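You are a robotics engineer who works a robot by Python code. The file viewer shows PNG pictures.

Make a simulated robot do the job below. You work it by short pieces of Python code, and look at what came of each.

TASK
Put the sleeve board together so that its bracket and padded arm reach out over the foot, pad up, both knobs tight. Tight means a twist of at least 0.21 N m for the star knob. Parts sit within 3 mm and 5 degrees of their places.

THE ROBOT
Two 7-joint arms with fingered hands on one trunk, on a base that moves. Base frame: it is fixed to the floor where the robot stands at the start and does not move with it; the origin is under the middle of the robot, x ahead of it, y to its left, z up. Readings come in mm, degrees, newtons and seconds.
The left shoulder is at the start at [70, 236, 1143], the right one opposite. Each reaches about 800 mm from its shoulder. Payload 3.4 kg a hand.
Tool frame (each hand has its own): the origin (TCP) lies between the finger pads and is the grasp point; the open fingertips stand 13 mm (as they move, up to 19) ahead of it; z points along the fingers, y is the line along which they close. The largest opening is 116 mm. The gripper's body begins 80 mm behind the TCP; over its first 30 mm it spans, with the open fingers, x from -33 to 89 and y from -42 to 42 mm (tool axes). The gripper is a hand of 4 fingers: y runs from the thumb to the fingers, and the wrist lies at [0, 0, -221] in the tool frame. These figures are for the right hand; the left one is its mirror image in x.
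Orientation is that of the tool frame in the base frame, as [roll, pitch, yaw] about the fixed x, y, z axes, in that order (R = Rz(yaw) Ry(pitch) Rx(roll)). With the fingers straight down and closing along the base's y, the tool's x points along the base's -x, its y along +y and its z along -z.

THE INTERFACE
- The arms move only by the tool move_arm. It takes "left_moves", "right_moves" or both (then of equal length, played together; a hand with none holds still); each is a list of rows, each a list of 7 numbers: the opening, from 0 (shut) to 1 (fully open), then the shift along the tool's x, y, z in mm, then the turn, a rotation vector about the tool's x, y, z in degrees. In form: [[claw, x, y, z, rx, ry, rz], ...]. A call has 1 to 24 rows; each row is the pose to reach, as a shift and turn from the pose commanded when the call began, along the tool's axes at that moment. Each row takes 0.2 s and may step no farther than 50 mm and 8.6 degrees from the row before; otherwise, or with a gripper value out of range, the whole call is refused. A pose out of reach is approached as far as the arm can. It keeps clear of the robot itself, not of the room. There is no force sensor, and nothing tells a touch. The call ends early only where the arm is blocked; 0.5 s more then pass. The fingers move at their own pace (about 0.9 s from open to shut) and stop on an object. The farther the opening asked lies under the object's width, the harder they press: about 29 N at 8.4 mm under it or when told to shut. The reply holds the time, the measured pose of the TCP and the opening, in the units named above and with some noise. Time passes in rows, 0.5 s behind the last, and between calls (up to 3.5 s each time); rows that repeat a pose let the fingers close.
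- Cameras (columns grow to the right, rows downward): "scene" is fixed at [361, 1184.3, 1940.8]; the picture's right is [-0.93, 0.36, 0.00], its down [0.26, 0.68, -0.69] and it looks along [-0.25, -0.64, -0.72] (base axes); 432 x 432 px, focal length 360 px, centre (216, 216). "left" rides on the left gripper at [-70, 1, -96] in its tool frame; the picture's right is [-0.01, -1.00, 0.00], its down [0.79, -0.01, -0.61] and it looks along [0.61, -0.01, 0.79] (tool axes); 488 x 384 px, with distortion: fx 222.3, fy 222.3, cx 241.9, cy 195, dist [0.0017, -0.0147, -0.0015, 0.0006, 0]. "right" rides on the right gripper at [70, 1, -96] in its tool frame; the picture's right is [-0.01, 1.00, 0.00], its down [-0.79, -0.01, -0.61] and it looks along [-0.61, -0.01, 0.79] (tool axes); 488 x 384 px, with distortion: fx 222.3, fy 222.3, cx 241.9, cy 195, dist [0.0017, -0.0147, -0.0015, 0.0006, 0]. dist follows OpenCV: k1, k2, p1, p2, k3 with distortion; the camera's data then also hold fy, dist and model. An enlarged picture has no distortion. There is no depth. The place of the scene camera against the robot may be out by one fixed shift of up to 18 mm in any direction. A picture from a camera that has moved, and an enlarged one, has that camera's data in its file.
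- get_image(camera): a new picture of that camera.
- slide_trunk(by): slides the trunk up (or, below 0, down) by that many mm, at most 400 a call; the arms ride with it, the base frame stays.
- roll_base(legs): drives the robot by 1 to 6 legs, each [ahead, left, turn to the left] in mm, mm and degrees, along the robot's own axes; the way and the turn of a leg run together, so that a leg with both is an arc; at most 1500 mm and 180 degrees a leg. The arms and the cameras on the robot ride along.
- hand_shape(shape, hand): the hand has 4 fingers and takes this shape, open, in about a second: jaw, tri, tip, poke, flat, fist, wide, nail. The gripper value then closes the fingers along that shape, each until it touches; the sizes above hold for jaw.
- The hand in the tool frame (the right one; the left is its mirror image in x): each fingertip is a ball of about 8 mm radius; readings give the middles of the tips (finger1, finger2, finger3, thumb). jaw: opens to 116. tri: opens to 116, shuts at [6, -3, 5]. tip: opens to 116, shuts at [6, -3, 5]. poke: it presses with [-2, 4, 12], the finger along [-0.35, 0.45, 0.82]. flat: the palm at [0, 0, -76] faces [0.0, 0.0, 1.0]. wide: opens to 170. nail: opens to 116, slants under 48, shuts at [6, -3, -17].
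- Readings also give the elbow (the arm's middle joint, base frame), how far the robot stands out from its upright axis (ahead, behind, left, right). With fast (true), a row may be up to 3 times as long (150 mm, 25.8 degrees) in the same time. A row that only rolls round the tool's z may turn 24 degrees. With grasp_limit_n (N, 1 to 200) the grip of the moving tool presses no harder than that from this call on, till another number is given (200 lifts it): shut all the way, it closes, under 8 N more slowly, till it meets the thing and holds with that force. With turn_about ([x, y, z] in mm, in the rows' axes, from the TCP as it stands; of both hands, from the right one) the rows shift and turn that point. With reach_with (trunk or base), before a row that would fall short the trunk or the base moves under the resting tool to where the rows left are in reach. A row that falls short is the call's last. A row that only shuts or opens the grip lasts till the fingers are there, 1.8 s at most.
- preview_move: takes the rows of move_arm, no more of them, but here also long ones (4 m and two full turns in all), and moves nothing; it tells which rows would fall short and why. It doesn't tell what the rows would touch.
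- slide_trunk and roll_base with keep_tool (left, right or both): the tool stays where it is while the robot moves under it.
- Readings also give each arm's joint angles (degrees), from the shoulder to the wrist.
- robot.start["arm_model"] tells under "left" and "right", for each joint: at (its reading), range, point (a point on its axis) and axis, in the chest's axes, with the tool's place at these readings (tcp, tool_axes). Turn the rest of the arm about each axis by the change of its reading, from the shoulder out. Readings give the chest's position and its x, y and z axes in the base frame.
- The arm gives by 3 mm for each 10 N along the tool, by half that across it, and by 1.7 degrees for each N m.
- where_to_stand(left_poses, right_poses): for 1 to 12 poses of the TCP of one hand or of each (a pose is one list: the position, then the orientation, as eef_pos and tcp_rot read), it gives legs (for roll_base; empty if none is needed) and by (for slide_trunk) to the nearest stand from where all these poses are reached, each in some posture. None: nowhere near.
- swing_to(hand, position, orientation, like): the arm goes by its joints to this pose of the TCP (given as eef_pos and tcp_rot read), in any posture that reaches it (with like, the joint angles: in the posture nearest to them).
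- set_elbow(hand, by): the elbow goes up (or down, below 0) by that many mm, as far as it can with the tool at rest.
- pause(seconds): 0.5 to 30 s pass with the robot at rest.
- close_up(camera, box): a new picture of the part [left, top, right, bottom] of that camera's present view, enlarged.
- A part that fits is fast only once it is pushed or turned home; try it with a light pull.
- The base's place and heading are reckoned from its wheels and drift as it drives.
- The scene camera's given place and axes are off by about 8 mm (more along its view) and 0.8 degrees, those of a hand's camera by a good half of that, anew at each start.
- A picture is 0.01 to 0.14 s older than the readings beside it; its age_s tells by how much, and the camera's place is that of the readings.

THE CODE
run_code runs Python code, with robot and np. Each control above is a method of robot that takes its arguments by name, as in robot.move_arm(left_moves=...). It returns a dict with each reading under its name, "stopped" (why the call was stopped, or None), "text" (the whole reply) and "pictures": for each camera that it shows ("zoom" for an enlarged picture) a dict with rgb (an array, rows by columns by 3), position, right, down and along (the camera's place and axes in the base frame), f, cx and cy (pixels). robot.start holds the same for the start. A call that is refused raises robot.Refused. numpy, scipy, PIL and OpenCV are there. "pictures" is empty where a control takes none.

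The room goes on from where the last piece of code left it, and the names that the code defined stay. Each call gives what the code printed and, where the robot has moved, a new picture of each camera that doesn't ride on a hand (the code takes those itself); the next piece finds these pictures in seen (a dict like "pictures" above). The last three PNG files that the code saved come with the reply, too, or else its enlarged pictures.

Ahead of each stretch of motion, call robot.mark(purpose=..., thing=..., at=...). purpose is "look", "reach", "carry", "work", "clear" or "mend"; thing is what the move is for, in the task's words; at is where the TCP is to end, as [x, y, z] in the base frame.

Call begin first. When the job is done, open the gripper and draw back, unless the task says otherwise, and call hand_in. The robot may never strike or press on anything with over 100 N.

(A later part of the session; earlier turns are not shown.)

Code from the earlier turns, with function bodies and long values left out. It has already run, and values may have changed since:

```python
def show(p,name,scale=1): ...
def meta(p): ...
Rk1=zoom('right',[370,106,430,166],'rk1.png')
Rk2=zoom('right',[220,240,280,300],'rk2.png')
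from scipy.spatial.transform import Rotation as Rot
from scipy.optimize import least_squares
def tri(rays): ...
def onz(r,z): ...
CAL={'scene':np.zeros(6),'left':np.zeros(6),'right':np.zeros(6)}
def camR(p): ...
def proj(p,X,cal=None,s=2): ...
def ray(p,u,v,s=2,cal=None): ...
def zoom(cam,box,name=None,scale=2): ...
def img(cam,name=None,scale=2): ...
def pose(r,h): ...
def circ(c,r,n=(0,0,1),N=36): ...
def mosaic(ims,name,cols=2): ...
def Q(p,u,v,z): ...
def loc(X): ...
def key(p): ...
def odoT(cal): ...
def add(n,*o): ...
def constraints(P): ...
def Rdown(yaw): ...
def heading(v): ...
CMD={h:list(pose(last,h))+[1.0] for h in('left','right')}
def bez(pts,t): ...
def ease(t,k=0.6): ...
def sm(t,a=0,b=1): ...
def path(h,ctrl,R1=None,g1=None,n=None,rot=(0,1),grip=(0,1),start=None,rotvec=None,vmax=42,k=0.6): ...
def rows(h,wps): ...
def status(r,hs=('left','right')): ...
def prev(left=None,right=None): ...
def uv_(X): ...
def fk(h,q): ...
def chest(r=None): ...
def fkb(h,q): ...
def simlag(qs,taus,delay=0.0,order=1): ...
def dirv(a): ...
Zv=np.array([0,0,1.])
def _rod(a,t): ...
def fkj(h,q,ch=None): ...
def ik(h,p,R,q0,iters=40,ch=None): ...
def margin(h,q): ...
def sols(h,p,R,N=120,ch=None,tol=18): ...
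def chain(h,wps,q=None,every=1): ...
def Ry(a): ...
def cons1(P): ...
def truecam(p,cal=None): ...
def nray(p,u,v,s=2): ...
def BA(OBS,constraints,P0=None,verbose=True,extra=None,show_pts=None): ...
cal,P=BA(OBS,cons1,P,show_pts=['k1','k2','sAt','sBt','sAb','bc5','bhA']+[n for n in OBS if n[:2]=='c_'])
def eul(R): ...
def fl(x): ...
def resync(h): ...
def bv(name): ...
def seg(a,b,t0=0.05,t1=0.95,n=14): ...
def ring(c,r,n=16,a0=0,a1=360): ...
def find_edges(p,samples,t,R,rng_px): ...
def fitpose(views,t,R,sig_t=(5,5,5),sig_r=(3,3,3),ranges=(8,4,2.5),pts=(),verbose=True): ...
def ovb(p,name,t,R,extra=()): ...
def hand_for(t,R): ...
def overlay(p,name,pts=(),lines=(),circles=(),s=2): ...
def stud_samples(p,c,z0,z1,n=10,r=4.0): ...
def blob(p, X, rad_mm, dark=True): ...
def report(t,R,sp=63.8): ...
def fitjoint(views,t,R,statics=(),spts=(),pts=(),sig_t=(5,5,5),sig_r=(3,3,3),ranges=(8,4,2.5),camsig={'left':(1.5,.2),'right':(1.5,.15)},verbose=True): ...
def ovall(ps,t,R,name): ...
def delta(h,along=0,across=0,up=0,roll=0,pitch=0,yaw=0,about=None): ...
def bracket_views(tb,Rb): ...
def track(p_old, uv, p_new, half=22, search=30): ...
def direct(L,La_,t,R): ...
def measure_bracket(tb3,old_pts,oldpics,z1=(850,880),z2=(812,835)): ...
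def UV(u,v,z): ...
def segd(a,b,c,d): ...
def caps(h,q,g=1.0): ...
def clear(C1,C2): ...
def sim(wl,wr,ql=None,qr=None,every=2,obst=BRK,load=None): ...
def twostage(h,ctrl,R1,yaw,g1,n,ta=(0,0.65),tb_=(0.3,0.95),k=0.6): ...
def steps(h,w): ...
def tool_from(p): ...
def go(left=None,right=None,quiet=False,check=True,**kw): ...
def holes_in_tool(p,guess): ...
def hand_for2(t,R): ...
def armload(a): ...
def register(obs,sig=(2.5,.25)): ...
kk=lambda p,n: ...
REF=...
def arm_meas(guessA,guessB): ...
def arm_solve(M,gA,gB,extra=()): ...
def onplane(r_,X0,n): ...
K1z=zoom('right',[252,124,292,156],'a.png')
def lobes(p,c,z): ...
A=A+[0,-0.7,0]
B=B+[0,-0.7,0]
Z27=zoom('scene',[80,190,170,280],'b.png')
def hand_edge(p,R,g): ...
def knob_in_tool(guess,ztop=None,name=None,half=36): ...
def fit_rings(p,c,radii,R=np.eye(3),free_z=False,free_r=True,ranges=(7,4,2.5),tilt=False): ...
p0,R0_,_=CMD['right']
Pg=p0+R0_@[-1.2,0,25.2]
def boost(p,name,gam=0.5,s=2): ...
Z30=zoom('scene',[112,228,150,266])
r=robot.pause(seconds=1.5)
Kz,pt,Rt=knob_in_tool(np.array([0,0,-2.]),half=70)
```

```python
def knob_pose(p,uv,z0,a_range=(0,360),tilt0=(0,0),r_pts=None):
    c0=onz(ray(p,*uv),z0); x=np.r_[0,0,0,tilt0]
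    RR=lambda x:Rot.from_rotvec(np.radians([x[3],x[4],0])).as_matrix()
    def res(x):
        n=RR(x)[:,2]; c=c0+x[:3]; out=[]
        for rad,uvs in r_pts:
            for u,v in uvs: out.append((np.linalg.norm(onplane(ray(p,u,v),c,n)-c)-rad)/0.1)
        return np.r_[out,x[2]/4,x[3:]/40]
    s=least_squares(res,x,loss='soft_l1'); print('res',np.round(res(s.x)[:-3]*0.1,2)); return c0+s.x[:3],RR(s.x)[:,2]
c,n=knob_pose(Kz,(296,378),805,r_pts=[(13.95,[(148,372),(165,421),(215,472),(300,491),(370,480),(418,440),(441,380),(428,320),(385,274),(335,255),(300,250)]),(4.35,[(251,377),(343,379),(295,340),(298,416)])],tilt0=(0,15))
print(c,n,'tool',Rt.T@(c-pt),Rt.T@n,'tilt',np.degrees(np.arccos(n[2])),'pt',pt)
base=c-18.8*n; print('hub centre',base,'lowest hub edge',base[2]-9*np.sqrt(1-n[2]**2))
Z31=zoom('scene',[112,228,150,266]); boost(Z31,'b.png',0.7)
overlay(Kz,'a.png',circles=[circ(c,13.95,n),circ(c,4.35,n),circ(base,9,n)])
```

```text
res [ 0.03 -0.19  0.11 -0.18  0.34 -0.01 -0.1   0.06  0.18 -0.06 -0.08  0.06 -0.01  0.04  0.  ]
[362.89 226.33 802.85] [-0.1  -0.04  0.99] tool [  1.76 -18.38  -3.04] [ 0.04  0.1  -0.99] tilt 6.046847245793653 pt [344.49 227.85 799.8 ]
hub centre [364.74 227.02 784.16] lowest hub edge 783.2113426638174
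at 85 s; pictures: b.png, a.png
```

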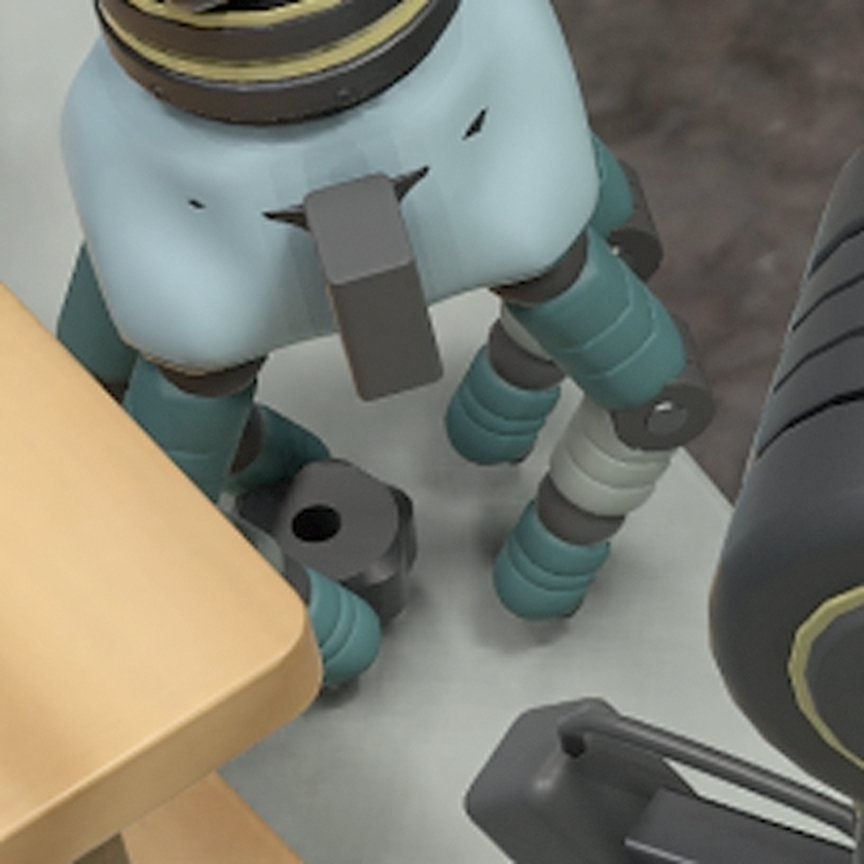

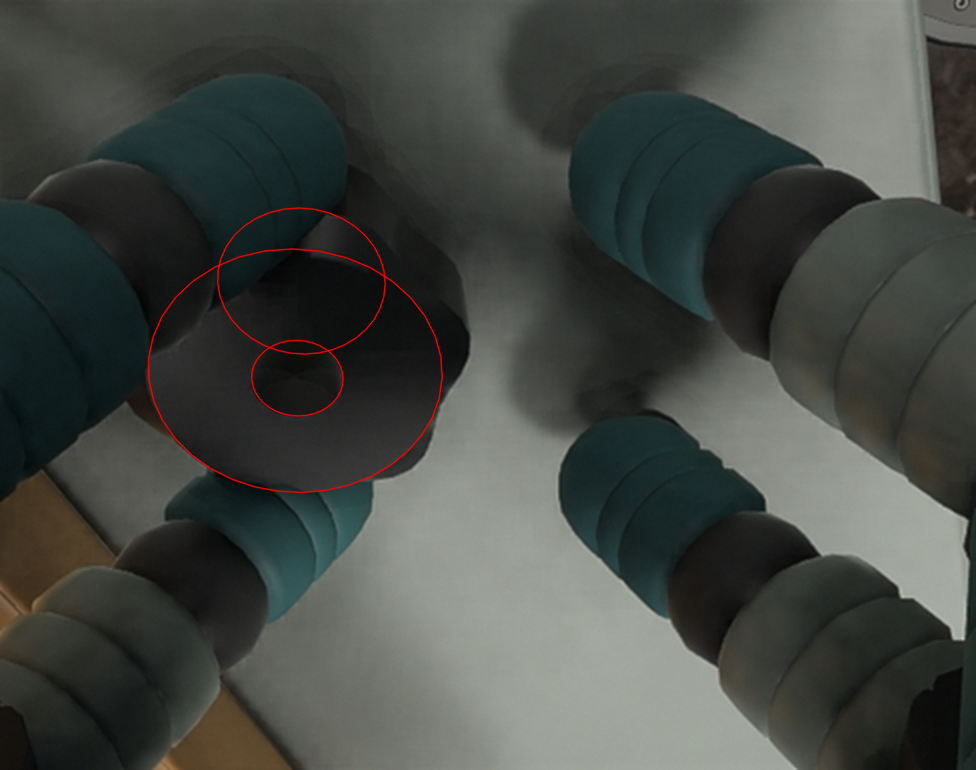

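```python
p0,R0_,_=CMD['right']; u0,v0,_=uv_(p0)
g_=0.13
w1=path('right',[UV(u0,v0,832),UV(360,v0,828),UV(358,v0,880),UV(368,v0+5,925)],None,g_,n=10,grip=(0.1,0.6),k=0.5)
Rk=Rdown(300); Pb=B-Rk@np.array([1.5,-12.5,15.8])+[0,0,28]
w2=path('right',[UV(378,v0+12,985),Pb+[0,0,40],Pb],Rk,g_,start=w1[-1],n=11,k=0.5,rot=(0.1,0.9))
w=w1+w2; print(steps('right',w),[round(hand_edge(p,R,g)) for p,R,g in w]); print([np.round(uv_(p)).tolist() for p,_,_ in w2])
sim([tuple(CMD['left'])],w,every=4)
```

```text
(np.float64(20.27291748586017), np.float64(4.108679446844483)) [17, 18, 18, 16, 15, 18, 25, 33, 40, 45, 49, 53, 54, 52, 52, 54, 58, 60, 57, 51, 42]
[[371.0, 119.0, 935.0], [377.0, 123.0, 947.0], [387.0, 128.0, 959.0], [400.0, 135.0, 970.0], [416.0, 143.0, 979.0], [433.0, 151.0, 986.0], [450.0, 160.0, 990.0], [467.0, 168.0, 992.0], [482.0, 176.0, 990.0], [492.0, 181.0, 983.0], [495.0, 182.0, 973.0]]
0 L [440. 460. 970.] [ 85.  79. -78. 123.  93. -97.  74.] R [  87.   25. -110.  116.   77.  -72.  -70.] e 0 0 L-R 226 L-obst 231 R-obst 16
4 L [440. 460. 970.] [ 85.  79. -78. 123.  93. -97.  74.] R [  91.   27. -105.  124.   83.  -77.  -65.] e 0 0 L-R 231 L-obst 231 R-obst 46
8 L [440. 460. 970.] [ 85.  79. -78. 123.  93. -97.  74.] R [ 97.  27. -99. 126.  92. -82. -66.] e 0 0 L-R 225 L-obst 231 R-obst 65
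12 L [440. 460. 970.] [ 85.  79. -78. 123.  93. -97.  74.] R [100.  26. -94. 120.  98. -86. -74.] e 0 0 L-R 206 L-obst 231 R-obst 75
16 L [440. 460. 970.] [ 85.  79. -78. 123.  93. -97.  74.] R [ 101.   17.  -91.  101.  101.  -91. -100.] e 0 0 L-R 162 L-obst 231 R-obst 55
20 L [440. 460. 970.] [ 85.  79. -78. 123.  93. -97.  74.] R [  98.   11.  -92.   87.   98.  -90. -116.] e 0 0 L-R 137 L-obst 231 R-obst 27
at 85 s; pictures: none, as the robot has not moved
```

```python
robot.mark(purpose='carry',thing='star knob',at=fl(Pb-[0,0,28]))
r=go(right=w)
R32=img('right','a.png')
Kz,pt,Rt=knob_in_tool(np.array([0,-10,-2.]),half=50); boost(Kz,'b.png',0.6)
Z32=zoom('scene',[82,222,122,262]); boost(Z32,'c.png',0.7)
```

```text
t 89.3 stopped None chest [7.8, 163.4, 1155.1]
right [417.3 322.8 972.7] [179.8, 0.2, -60.0] err [ 0.12  0.12 -0.67] [0.07 0.27 0.  ] open 15.8 
   q [98.1, 11.2, -91.9, 88.0, 98.1, -89.8, -115.7] elbow [410.7, 17.6, 1192.6] 
   tips [[19.3, 14.9, 4.1], [-19.0, 14.1, 3.8], [-19.2, -14.3, 4.3], [20.7, -13.5, 3.8]]
at 89 s; pictures: scene, a.png, b.png, c.png
```

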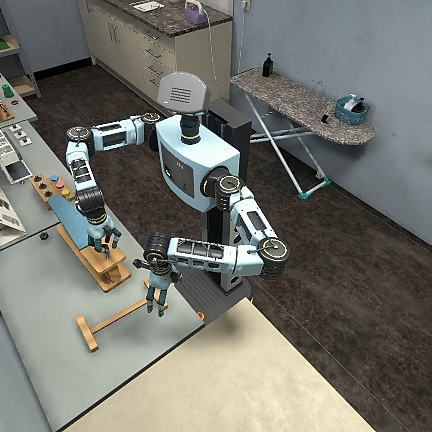

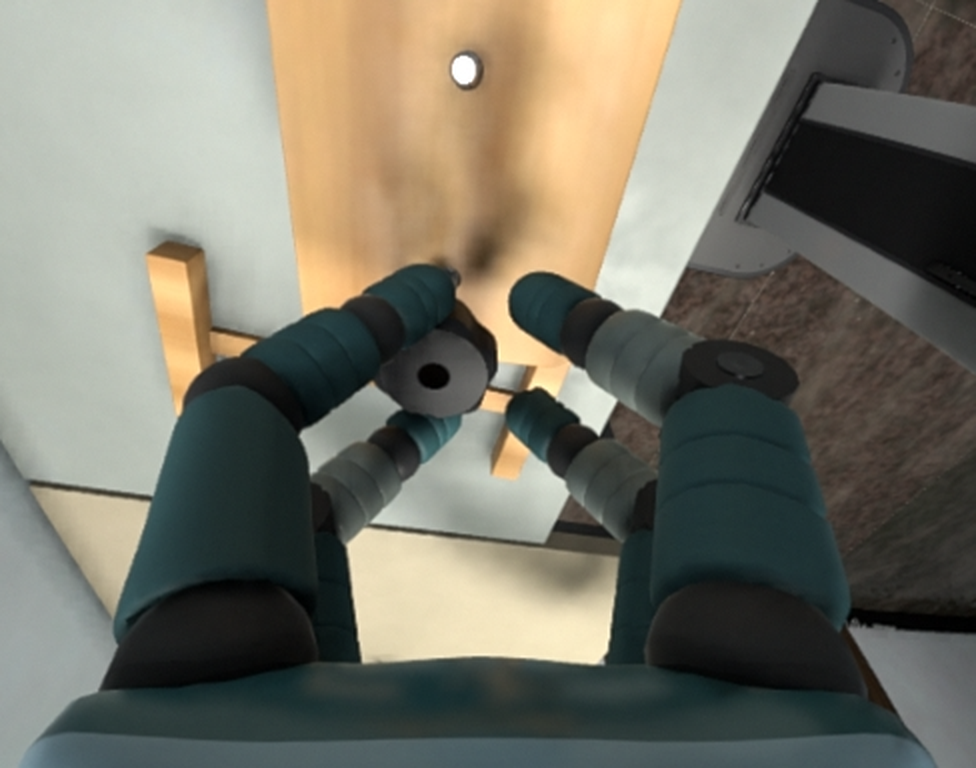

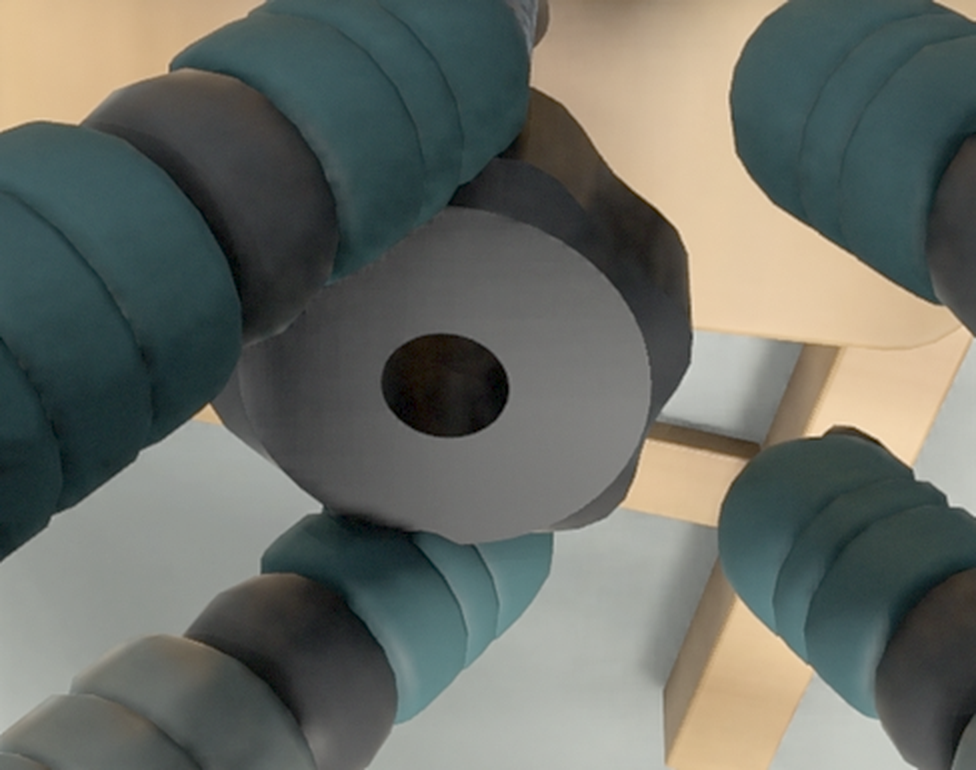

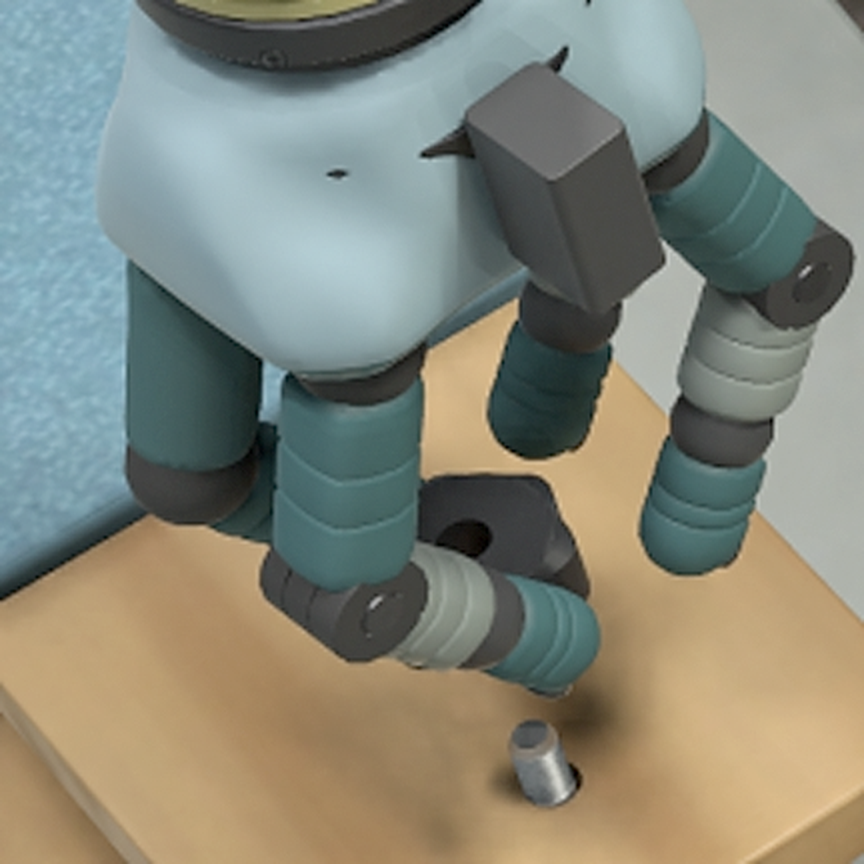

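```python
KP=dict(c=2.3,h=13.8,r0=15.7,r1=1.3,hub=10.0,H=18.8)
def kr(a): return KP['r0']+KP['r1']*np.cos(6*np.radians(a))
def ktop(a): return kr(a)*dirv(a)-Zv*KP['c']*(kr(a)-13.95)/3.05
def kbot(a): return kr(a)*dirv(a)-Zv*KP['h']
def kcurves(t,R):
    aa=np.arange(0,360,4)
    return [np.array([R@f(a)+t for a in aa]) for f in(ktop,kbot,lambda a:13.95*dirv(a),lambda a:4.35*dirv(a),lambda a:KP['hub']*dirv(a)-Zv*KP['H'])]
def bo(p,gam=0.55):
    q=dict(p); q['rgb']=(255*(p['rgb']/255.)**gam).astype(np.uint8); return q
R31=_rod(Zv,np.radians(30.7))
c1=fit_rings(Rk1,P['k1'],[4.35,13.95],free_r=False)[0]; c2=fit_rings(K1z,REF['k1'],[4.35,13.95],free_r=False)[0]; c3=fit_rings(Rk2,P['k2'],[4.35,13.95],free_r=False)[0]
overlay(bo(Rk1),'a.png',circles=kcurves(c1,R31)); overlay(bo(K1z),'b.png',circles=kcurves(c2,R31)); overlay(bo(Rk2),'c.png',circles=kcurves(c3,_rod(Zv,np.radians(47))))
```

```text
at 89 s; pictures: a.png, b.png, c.png
```

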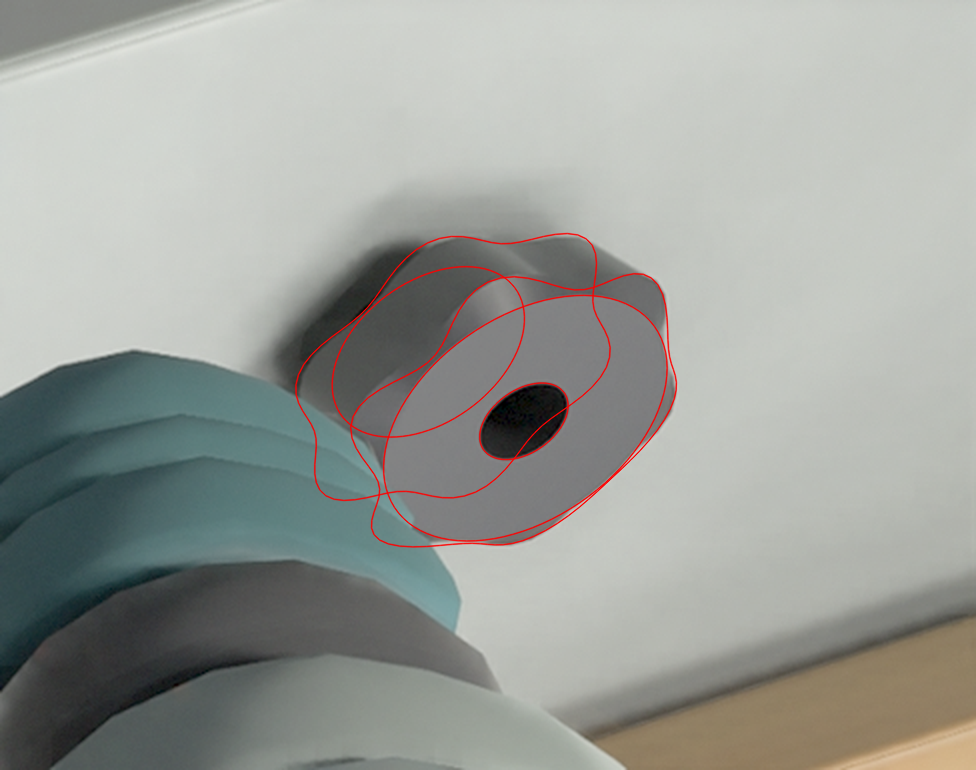

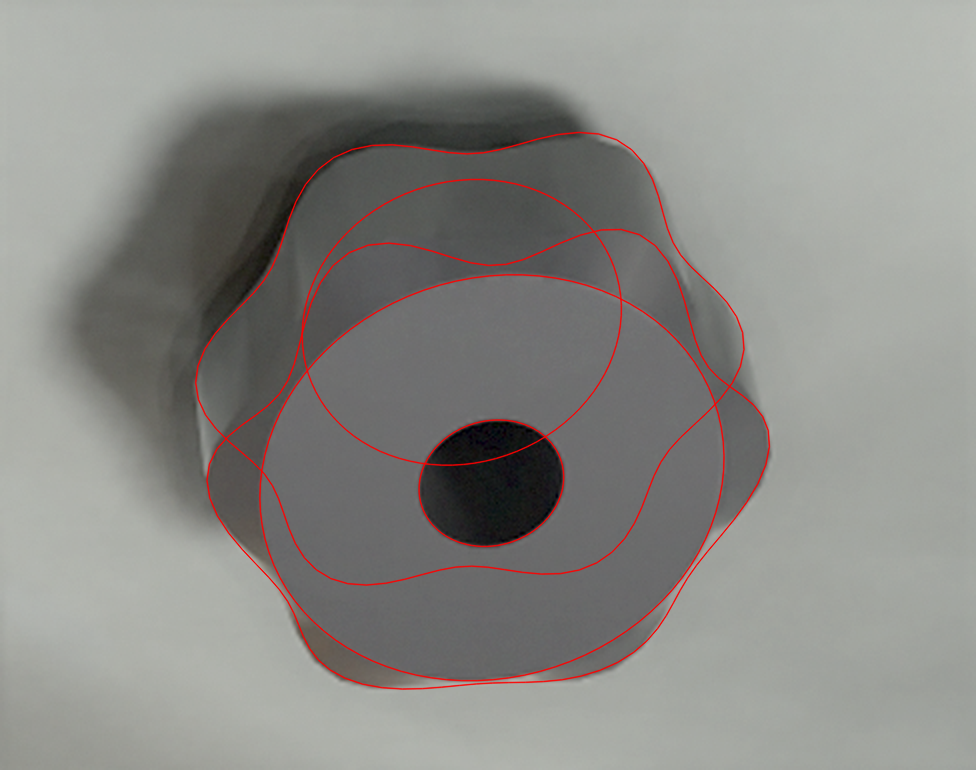

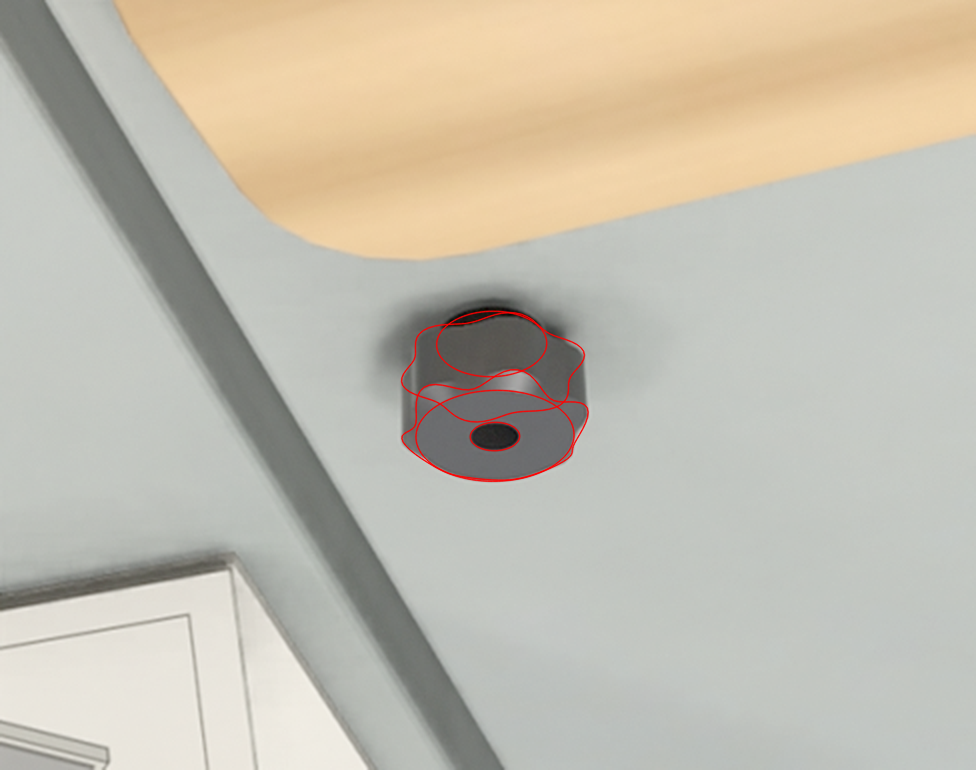

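```python
KP.update(h=13.4,r1=1.2,r0=15.7,hub=10.7)
aa=np.arange(0,361,3)
KC={'top':np.array([ktop(a) for a in aa]),'bot':np.array([kbot(a) for a in aa]),'ring':np.array([13.95*dirv(a) for a in aa]),'hole':np.array([4.35*dirv(a) for a in aa]),'hub':np.array([KP['hub']*dirv(a)-Zv*KP['H'] for a in aa])}
def pdist(C,q):
    a,b=C[:-1],C[1:]; d=b-a; t=np.clip(((q-a)*d).sum(1)/(d*d).sum(1),0,1); e=q-(a+d*t[:,None]); i=np.argmin((e*e).sum(1)); return np.sign(d[i,0]*e[i,1]-d[i,1]*e[i,0])*np.linalg.norm(e[i])
def knob_fit(obs,t0,R0,sigz=3):
    def TR(x): return t0+x[:3],Rot.from_rotvec(np.radians(x[3:])).as_matrix()@R0
    def res(x):
        t,R=TR(x); r=[]
        for p,cv,uvs,sg in obs:
            C=proj(p,KC[cv]@R.T+t); r+=[pdist(C,np.array(q,float))/sg for q in uvs]
        return np.r_[r,x[2]/sigz,x[3:5]/40]
    s=least_squares(res,np.zeros(6),loss='soft_l1',f_scale=1); return (*TR(s.x),s.cost)
obsK=[(Kz,'ring',[(440,205),(500,212),(560,238),(615,285),(645,345),(651,400),(640,445),(600,500),(540,532),(470,543),(400,532),(330,505),(275,462),(245,410),(241,360)],3),
(Kz,'hole',[(381,383),(445,333),(509,387),(447,437),(400,347),(492,350),(492,422),(400,422)],3),
(Kz,'top',[(500,158),(540,172),(585,210),(665,292),(690,330),(688,370),(660,412),(625,500),(605,522),(560,530),(212,402),(235,435)],4),
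(Kz,'bot',[(535,88),(565,110),(600,160),(640,200),(675,232),(688,265)],3)]
t0=onz(ray(Kz,445,385),pt[2]+3)
best=sorted([knob_fit(obsK,t0,Rot.from_rotvec(np.radians(tl)*Rt[:,0]).as_matrix()@_rod(Zv,np.radians(a))) for a in(0,20,40) for tl in(-15,15)],key=lambda x:x[2])
for t,R,c in best[:4]: print(round(c,1),Rt.T@(t-pt),Rt.T@R[:,2],'tilt',np.degrees(np.arccos(-(Rt.T@R[:,2])[2])).round(1),'lobe',(heading(Rt.T@R[:,0])%60))
tk,Rk_,_=best[0]
overlay(bo(Kz),'a.png',circles=kcurves(tk,Rk_)); overlay(bo(Z32,0.7),'b.png',circles=kcurves(tk,Rk_),pts=[B])
```

```text
8.8 [  2.02 -12.78  -4.57] [ 0.03  0.   -1.  ] tilt 2.0 lobe 21.319303155008782
8.8 [  2.03 -12.78  -4.57] [ 0.03  0.   -1.  ] tilt 2.0 lobe 21.21100536852326
8.8 [  2.02 -12.78  -4.57] [ 0.03  0.   -1.  ] tilt 2.0 lobe 21.319482076080078
8.8 [  2.03 -12.78  -4.57] [ 0.03  0.   -1.  ] tilt 2.0 lobe 21.238217839061633
at 89 s; pictures: a.png, b.png
```

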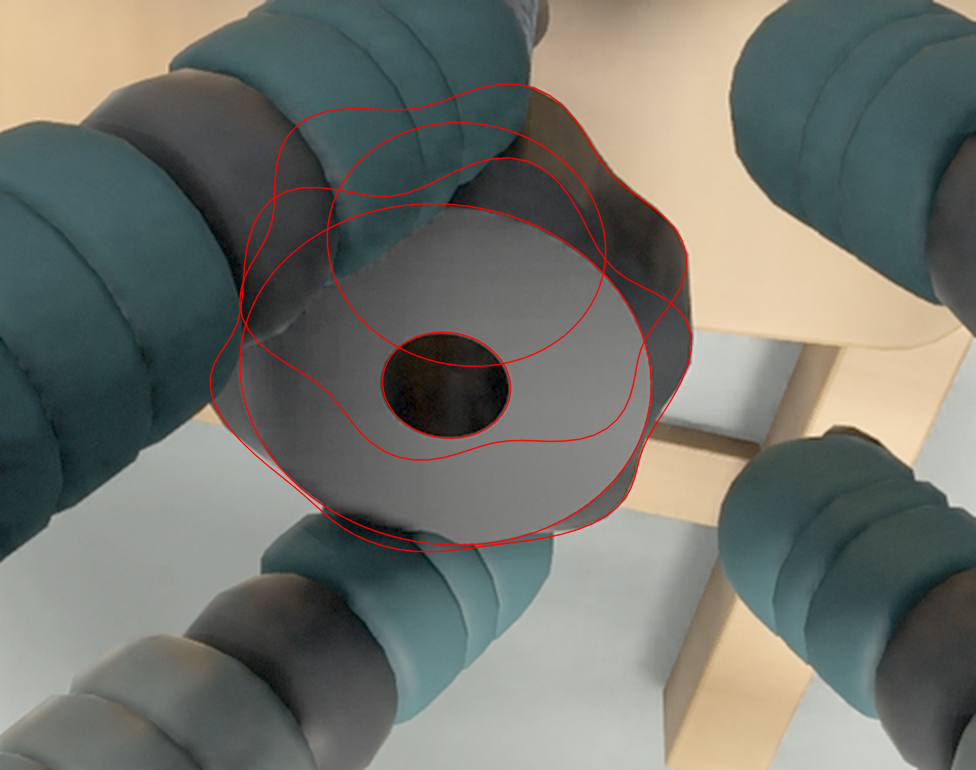

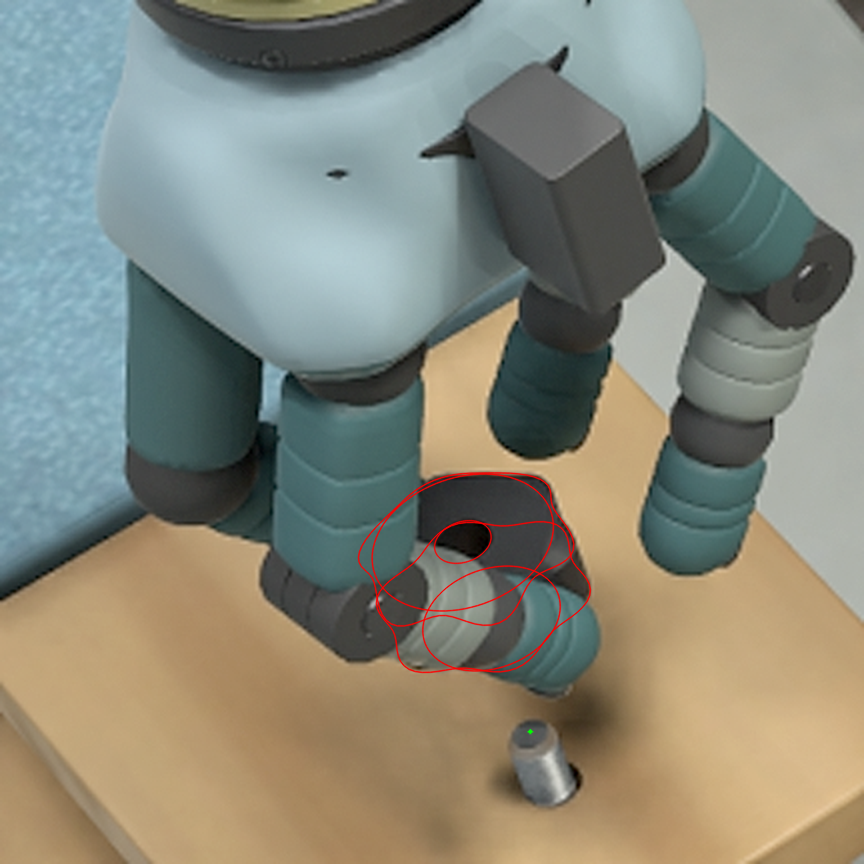

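```python
for nm,S,p_,uv in(('A',A,Z27,(165.5,533.5)),('B',B,Z27,(255.5,634.5)),('B',B,Z32,(532,734))): print(nm,onz(ray(p_,*uv),S[2])-S)
RA32=zoom('right',[208,15,258,55],'a.png')
cA=fit_rings(RA32,Q(R32,464.5,71,A[2]),[3.0],ranges=(8,4)); print(cA,cA[0]-A)
cB=fit_rings(Z32,B,[3.0],ranges=(3,2)); print(cB,cB[0]-B)
```

```text
A [-0.42  1.23  0.  ]
B [-0.03  1.03  0.  ]
B [-0.16  0.56  0.  ]
(array([452.79, 268.64, 929.52]), array([2.97]), array([ 0., -0.]), 0.23312689142659693) [ 0.22  0.25 -0.  ]
(array([428.95, 328.11, 929.57]), array([2.86]), array([-0.,  0.]), 0.09840002341216654) [ 0.19  0.47 -0.  ]
at 89 s; pictures: a.png
```

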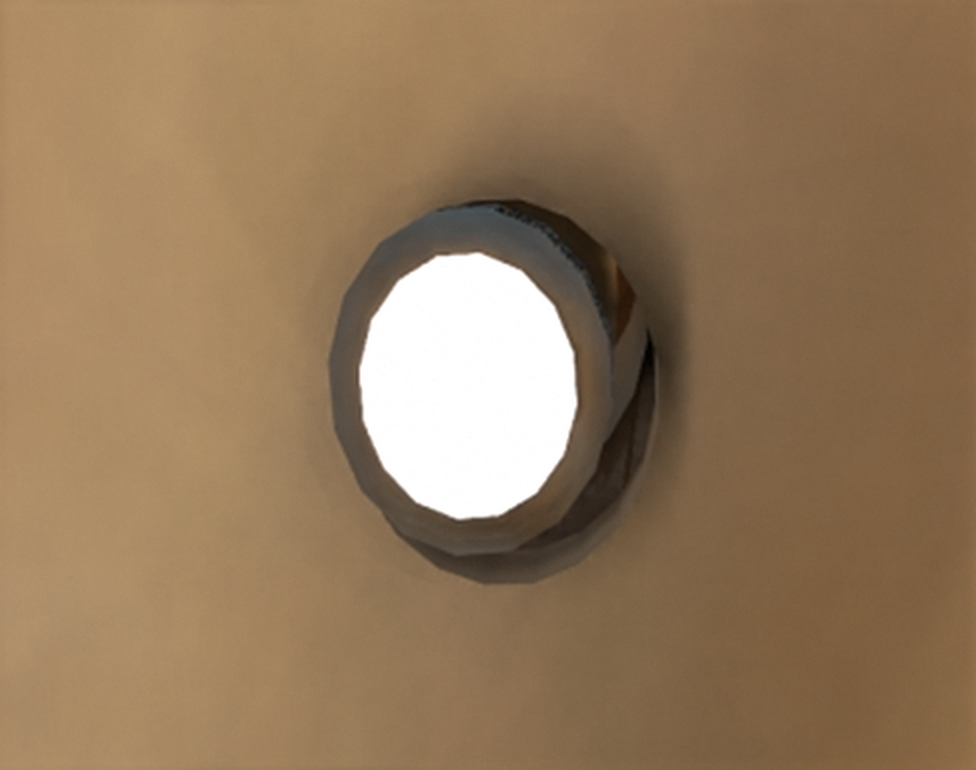

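```python
A=A+[-0.1,0.7,0]; B=B+[0,0.6,0]
def reg_on(p,S,c_est):
    CAL[key(p)]=np.r_[(S-c_est)[:2],0,0,0,0]+CAL.get(key(p),np.zeros(6))
reg_on(RA32,A,cA[0])
obsS=[(Z32,'hole',[(437,540),(450,526),(470,521),(488,532),(487,548)],1.5),(Z32,'top',[(480,474),(530,476),(548,484)],2),(Z32,'bot',[(589,592)],2)]
tk,Rk_,c=knob_fit(obsK+obsS,tk,Rk_); pt,Rt=tool_from(Kz)
print(c,Rt.T@(tk-pt),Rt.T@Rk_[:,2]); mouth=tk-18.8*Rk_[:,2]; print('mouth - B',mouth-B, 'axis',Rk_[:,2])
mouthT=Rt.T@(mouth-pt); axT=Rt.T@Rk_[:,2]; print(mouthT)
```

```text
11.570341188119235 [  2.24 -12.79  -4.85] [ 0.03  0.01 -1.  ]
mouth - B [-0.36  0.39 30.8 ] axis [ 0.02 -0.03  1.  ]
[  1.63 -12.91  13.94]
at 89 s; pictures: none, as the robot has not moved
```

```python
p0,R0_,g_=CMD['right']
r=go(right=path('right',[p0+[0.36,-0.39,-27.5]],n=5,k=0.9))
kT=Rt.T@(tk-pt); kRT=Rt.T@Rk_
def hand_reg(S,name=None,r=3.0):
    Rf=img('right'); c=proj(Rf,S,s=1); p=zoom('right',[c[0]-25,c[1]-20,c[0]+25,c[1]+20],name)
    return Rf,p
Rf,pA=hand_reg(A); g=pA['rgb'].astype(float).mean(2)
cA=fit_rings(pA,onz(ray(pA,*blob(pA,A,3.0,dark=False)),A[2]),[3.0],ranges=(12,5)); print(cA,cA[0]-A); reg_on(pA,A,cA[0])
pt,Rt=tool_from(pA); print('mouth-B',pt+Rt@mouthT-B)
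Kz,_,_=knob_in_tool(np.array([0,-10,-2.]),half=50); Z33=zoom('scene',[85,228,125,268])
mosaic([overlay(bo(Kz),None,circles=kcurves(pt+Rt@kT,Rt@kRT),s=1),overlay(pA,None,circles=[circ(A,3)],s=1)],'a.png'); overlay(bo(Z33,0.7),'b.png',circles=kcurves(pt+Rt@kT,Rt@kRT)[2:4],pts=[B])
```

```text
t 90.8 stopped None chest [7.8, 163.4, 1155.1]
right [417.4 325.6 944.9] [179.8, 0.2, -60.1] err [-0.14  3.31 -0.97] [ 0.07  0.27 -0.1 ] open 14.5 
   q [95.3, 10.9, -93.7, 88.1, 95.4, -87.3, -115.4] elbow [411.1, 16.5, 1175.7] 
   tips [[19.3, 14.9, 4.1], [-19.0, 14.1, 3.8], [-19.2, -14.3, 4.3], [21.7, -15.2, 3.9]]
(array([453.43, 268.85, 929.52]), array([2.95]), array([0., 0.]), 0.2702282568005995) [ 0.96 -0.24 -0.  ]
mouth-B [-0.16  2.02  1.7 ]
at 91 s; pictures: scene, a.png, b.png
```

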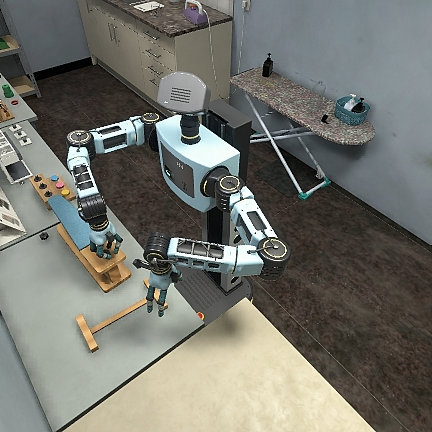

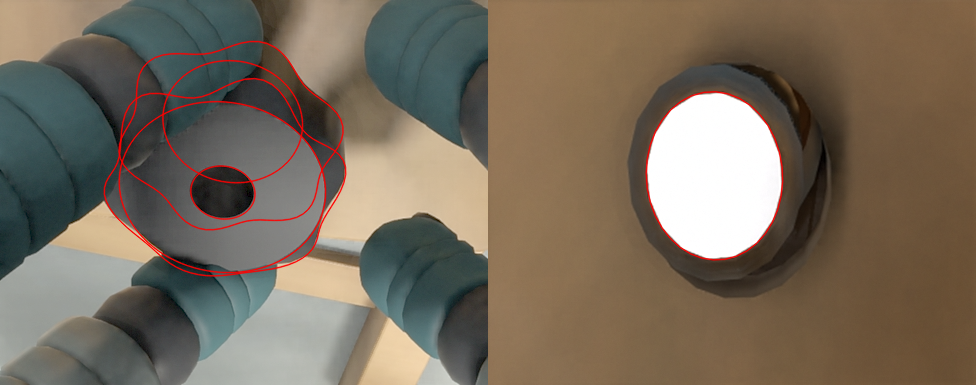

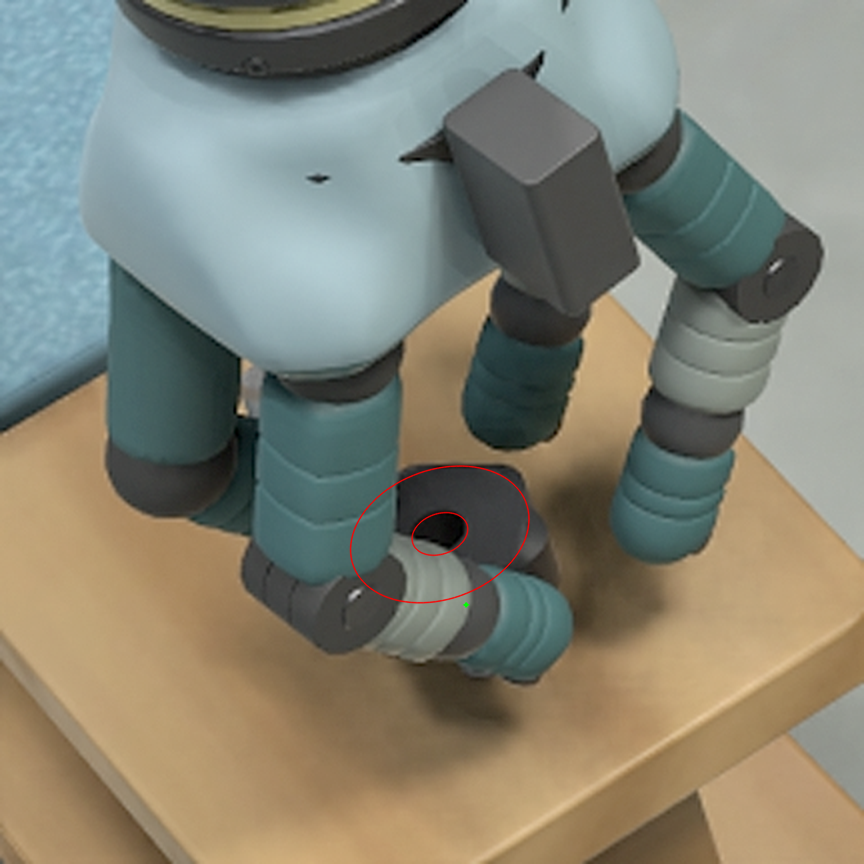

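```python
def where_hand(S=None,name=None):
    S=A if S is None else S
    Rf,pA=hand_reg(S)
    cA=fit_rings(pA,onz(ray(pA,*blob(pA,S,3.0,dark=False)),S[2]),[3.0],ranges=(12,5)); reg_on(pA,S,cA[0]); pt,Rt=tool_from(pA)
    print(' ring',cA[1],round(cA[3],2),'reg',(S-cA[0])[:2]); return pt,Rt,pA
p0,R0_,g_=CMD['right']
r=go(right=[(p0+[0.16,-2.0,-0.7],R0_,g_)])
pt,Rt,pA=where_hand(); print('mouth-B',pt+Rt@mouthT-B)
Z34=zoom('scene',[85,228,125,268]); overlay(bo(Z34,0.7),'b.png',circles=kcurves(pt+Rt@kT,Rt@kRT)[2:4],pts=[B])
```

```text
t 91.4 stopped None chest [7.8, 163.3, 1155.1]
right [418.1 322.2 943.8] [179.8, 0.2, -60.0] err [ 0.4   1.91 -1.37] [0.07 0.27 0.  ] open 14.6 
   q [95.2, 11.5, -93.7, 88.8, 95.3, -87.2, -115.3] elbow [411.3, 12.1, 1175.7] 
   tips [[19.3, 14.9, 4.1], [-19.0, 14.1, 3.8], [-19.2, -14.3, 4.3], [21.7, -15.2, 3.9]]
 ring [2.94] 0.28 reg [-1.9  -0.37]
mouth-B [-0.28 -0.07  0.43]
at 91 s; pictures: scene, b.png
```

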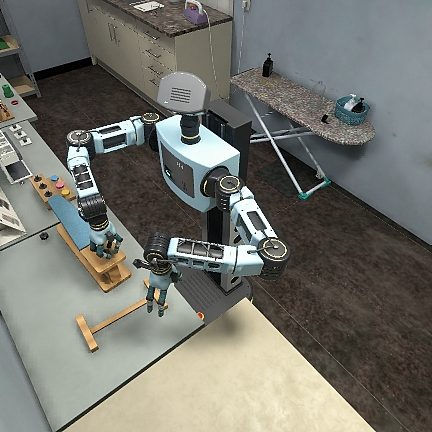

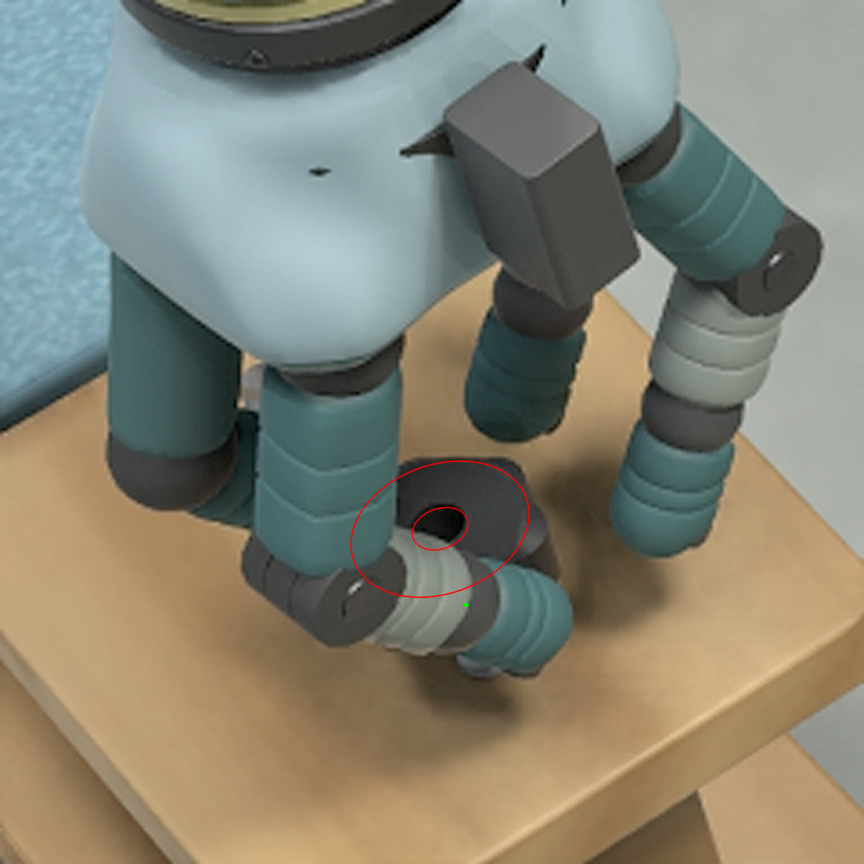

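```python
p0,R0_,g_=CMD['right']; pt34=pt.copy()
r=go(right=[(p0+[0.2,0,-2],R0_,g_),(p0+[0.2,0,-4],R0_,g_)])
pt,Rt,pA=where_hand(); print('mouth-B',pt+Rt@mouthT-B)
Z35=zoom('scene',[85,228,125,268]); overlay(bo(Z35,0.7),'b.png',circles=kcurves(pt+Rt@kT,Rt@kRT)[2:4],pts=[B])
def dz_from(p_old,p_new,uv,X,dxy,half=26):
    u,v=track(p_old,uv,p_new,half=half,search=40); a=proj(p_old,X); b=proj(p_new,X+np.r_[dxy,0]); c=proj(p_new,X+np.r_[dxy,1])
    d=np.array([u,v])-np.array(uv)-(b-a); e=c-b; return round(float(d@e/(e@e)),2),round(float((d[0]*e[1]-d[1]*e[0])/np.linalg.norm(e)),1)
print('knob dz',dz_from(Z34,Z35,(510,475),B+[0,0,19],(pt-pt34)[:2]),'hand dz',dz_from(Z34,Z35,(600,305),B+[-20,40,100],(pt-pt34)[:2]))
Kz,_,_=knob_in_tool(np.array([0,-10,-2.]),half=50); overlay(bo(Kz),'a.png',circles=kcurves(pt+Rt@kT,Rt@kRT))
```

```text
t 92.0 stopped None chest [7.7, 163.5, 1155.1]
right [417.1 321.4 942.6] [179.8, 0.3, -60.0] err [-0.8   1.11  1.43] [0.16 0.32 0.  ] open 14.7 
   q [95.0, 11.5, -93.8, 88.9, 95.1, -87.1, -115.3] elbow [412.8, 11.8, 1178.5] 
   tips [[19.3, 14.9, 4.1], [-19.0, 14.1, 3.8], [-19.2, -14.3, 4.3], [21.7, -15.2, 3.9]]
 ring [2.96] 0.3 reg [-1.06  0.51]
mouth-B [-0.25 -0.77 -0.4 ]
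knob dz (-1.49, 0.7) hand dz (-1.44, 0.9)
at 92 s; pictures: scene, b.png, a.png
```

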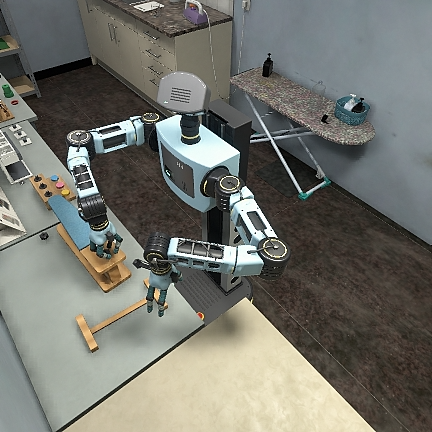

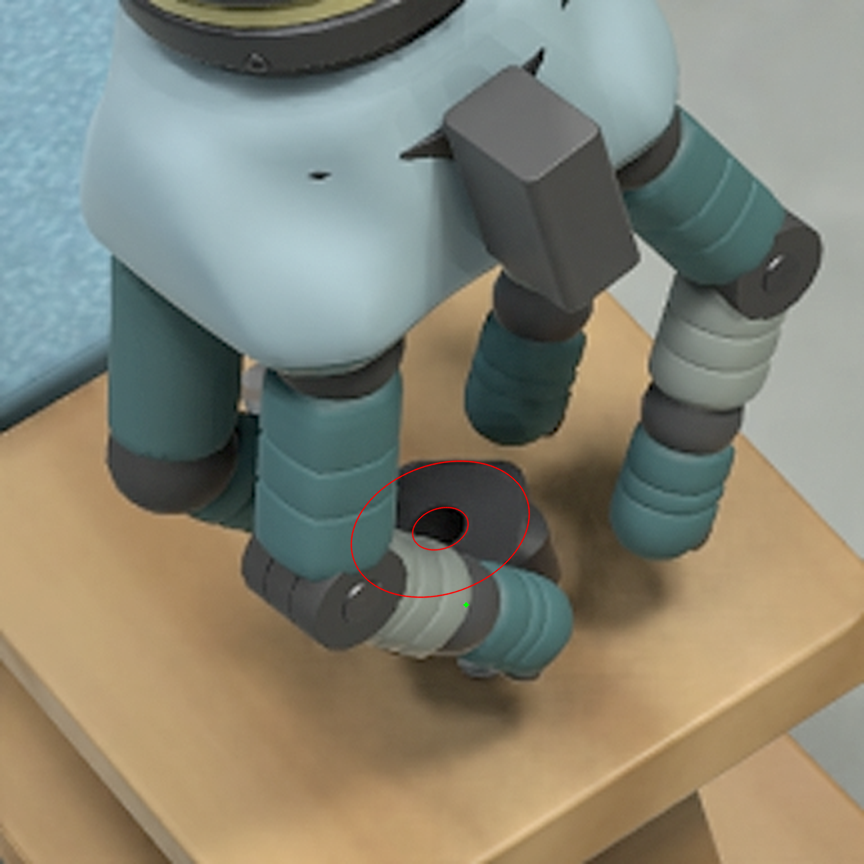

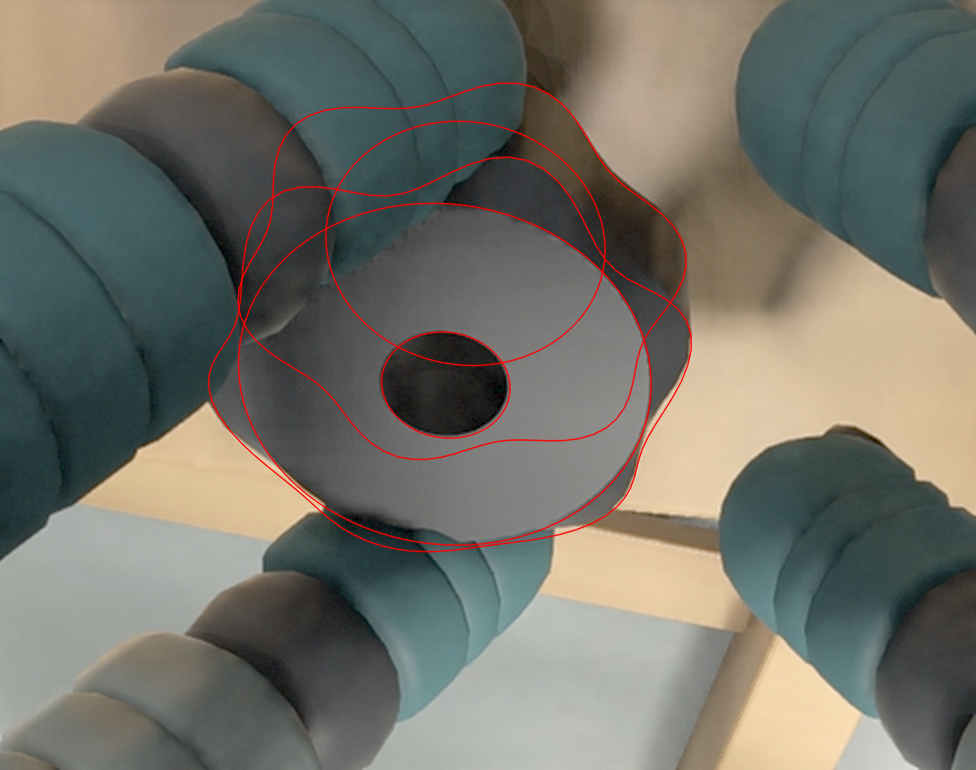

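```python
p0,R0_,g_=CMD['right']; pt35=pt.copy(); Kz35=Kz
r=go(right=[(p0+[0.1,0.4,-1.2],R0_,g_),(p0+[0.1,0.4,-2.5],R0_,g_)])
pt,Rt,pA=where_hand(); print('mouth-B',pt+Rt@mouthT-B)
Z36=zoom('scene',[85,228,125,268]); overlay(bo(Z36,0.7),'b.png',circles=kcurves(pt+Rt@kT,Rt@kRT)[2:4],pts=[B])
print('knob dz',dz_from(Z35,Z36,(510,475),B+[0,0,19],(pt-pt35)[:2]),'hand dz',dz_from(Z35,Z36,(600,305),B+[-20,40,100],(pt-pt35)[:2]))
Kz,_,_=knob_in_tool(np.array([0,-10,-2.]),half=50); overlay(bo(Kz),'a.png',circles=kcurves(pt+Rt@kT,Rt@kRT))
print(track(Kz35,(445,385),Kz,half=80))
```

```text
t 92.8 stopped None chest [7.8, 163.6, 1155.1]
right [416.6 322.4 937.8] [179.9, 0.2, -60.0] err [-1.4   1.71 -0.87] [0.12 0.19 0.  ] open 14.9 
   q [94.6, 11.5, -94.1, 89.0, 94.7, -86.7, -115.1] elbow [414.1, 15.5, 1175.3] 
   tips [[19.3, 14.9, 4.1], [-19.0, 14.1, 3.8], [-19.0, -14.7, 4.5], [21.7, -15.2, 3.9]]
 ring [2.94] 0.3 reg [-1.34 -0.33]
mouth-B [-0.78 -0.41 -5.69]
knob dz (-3.97, 4.2) hand dz (-4.48, 0.4)
(np.float64(442.315762758255), np.float64(386.5642054975033))
at 93 s; pictures: scene, b.png, a.png
```

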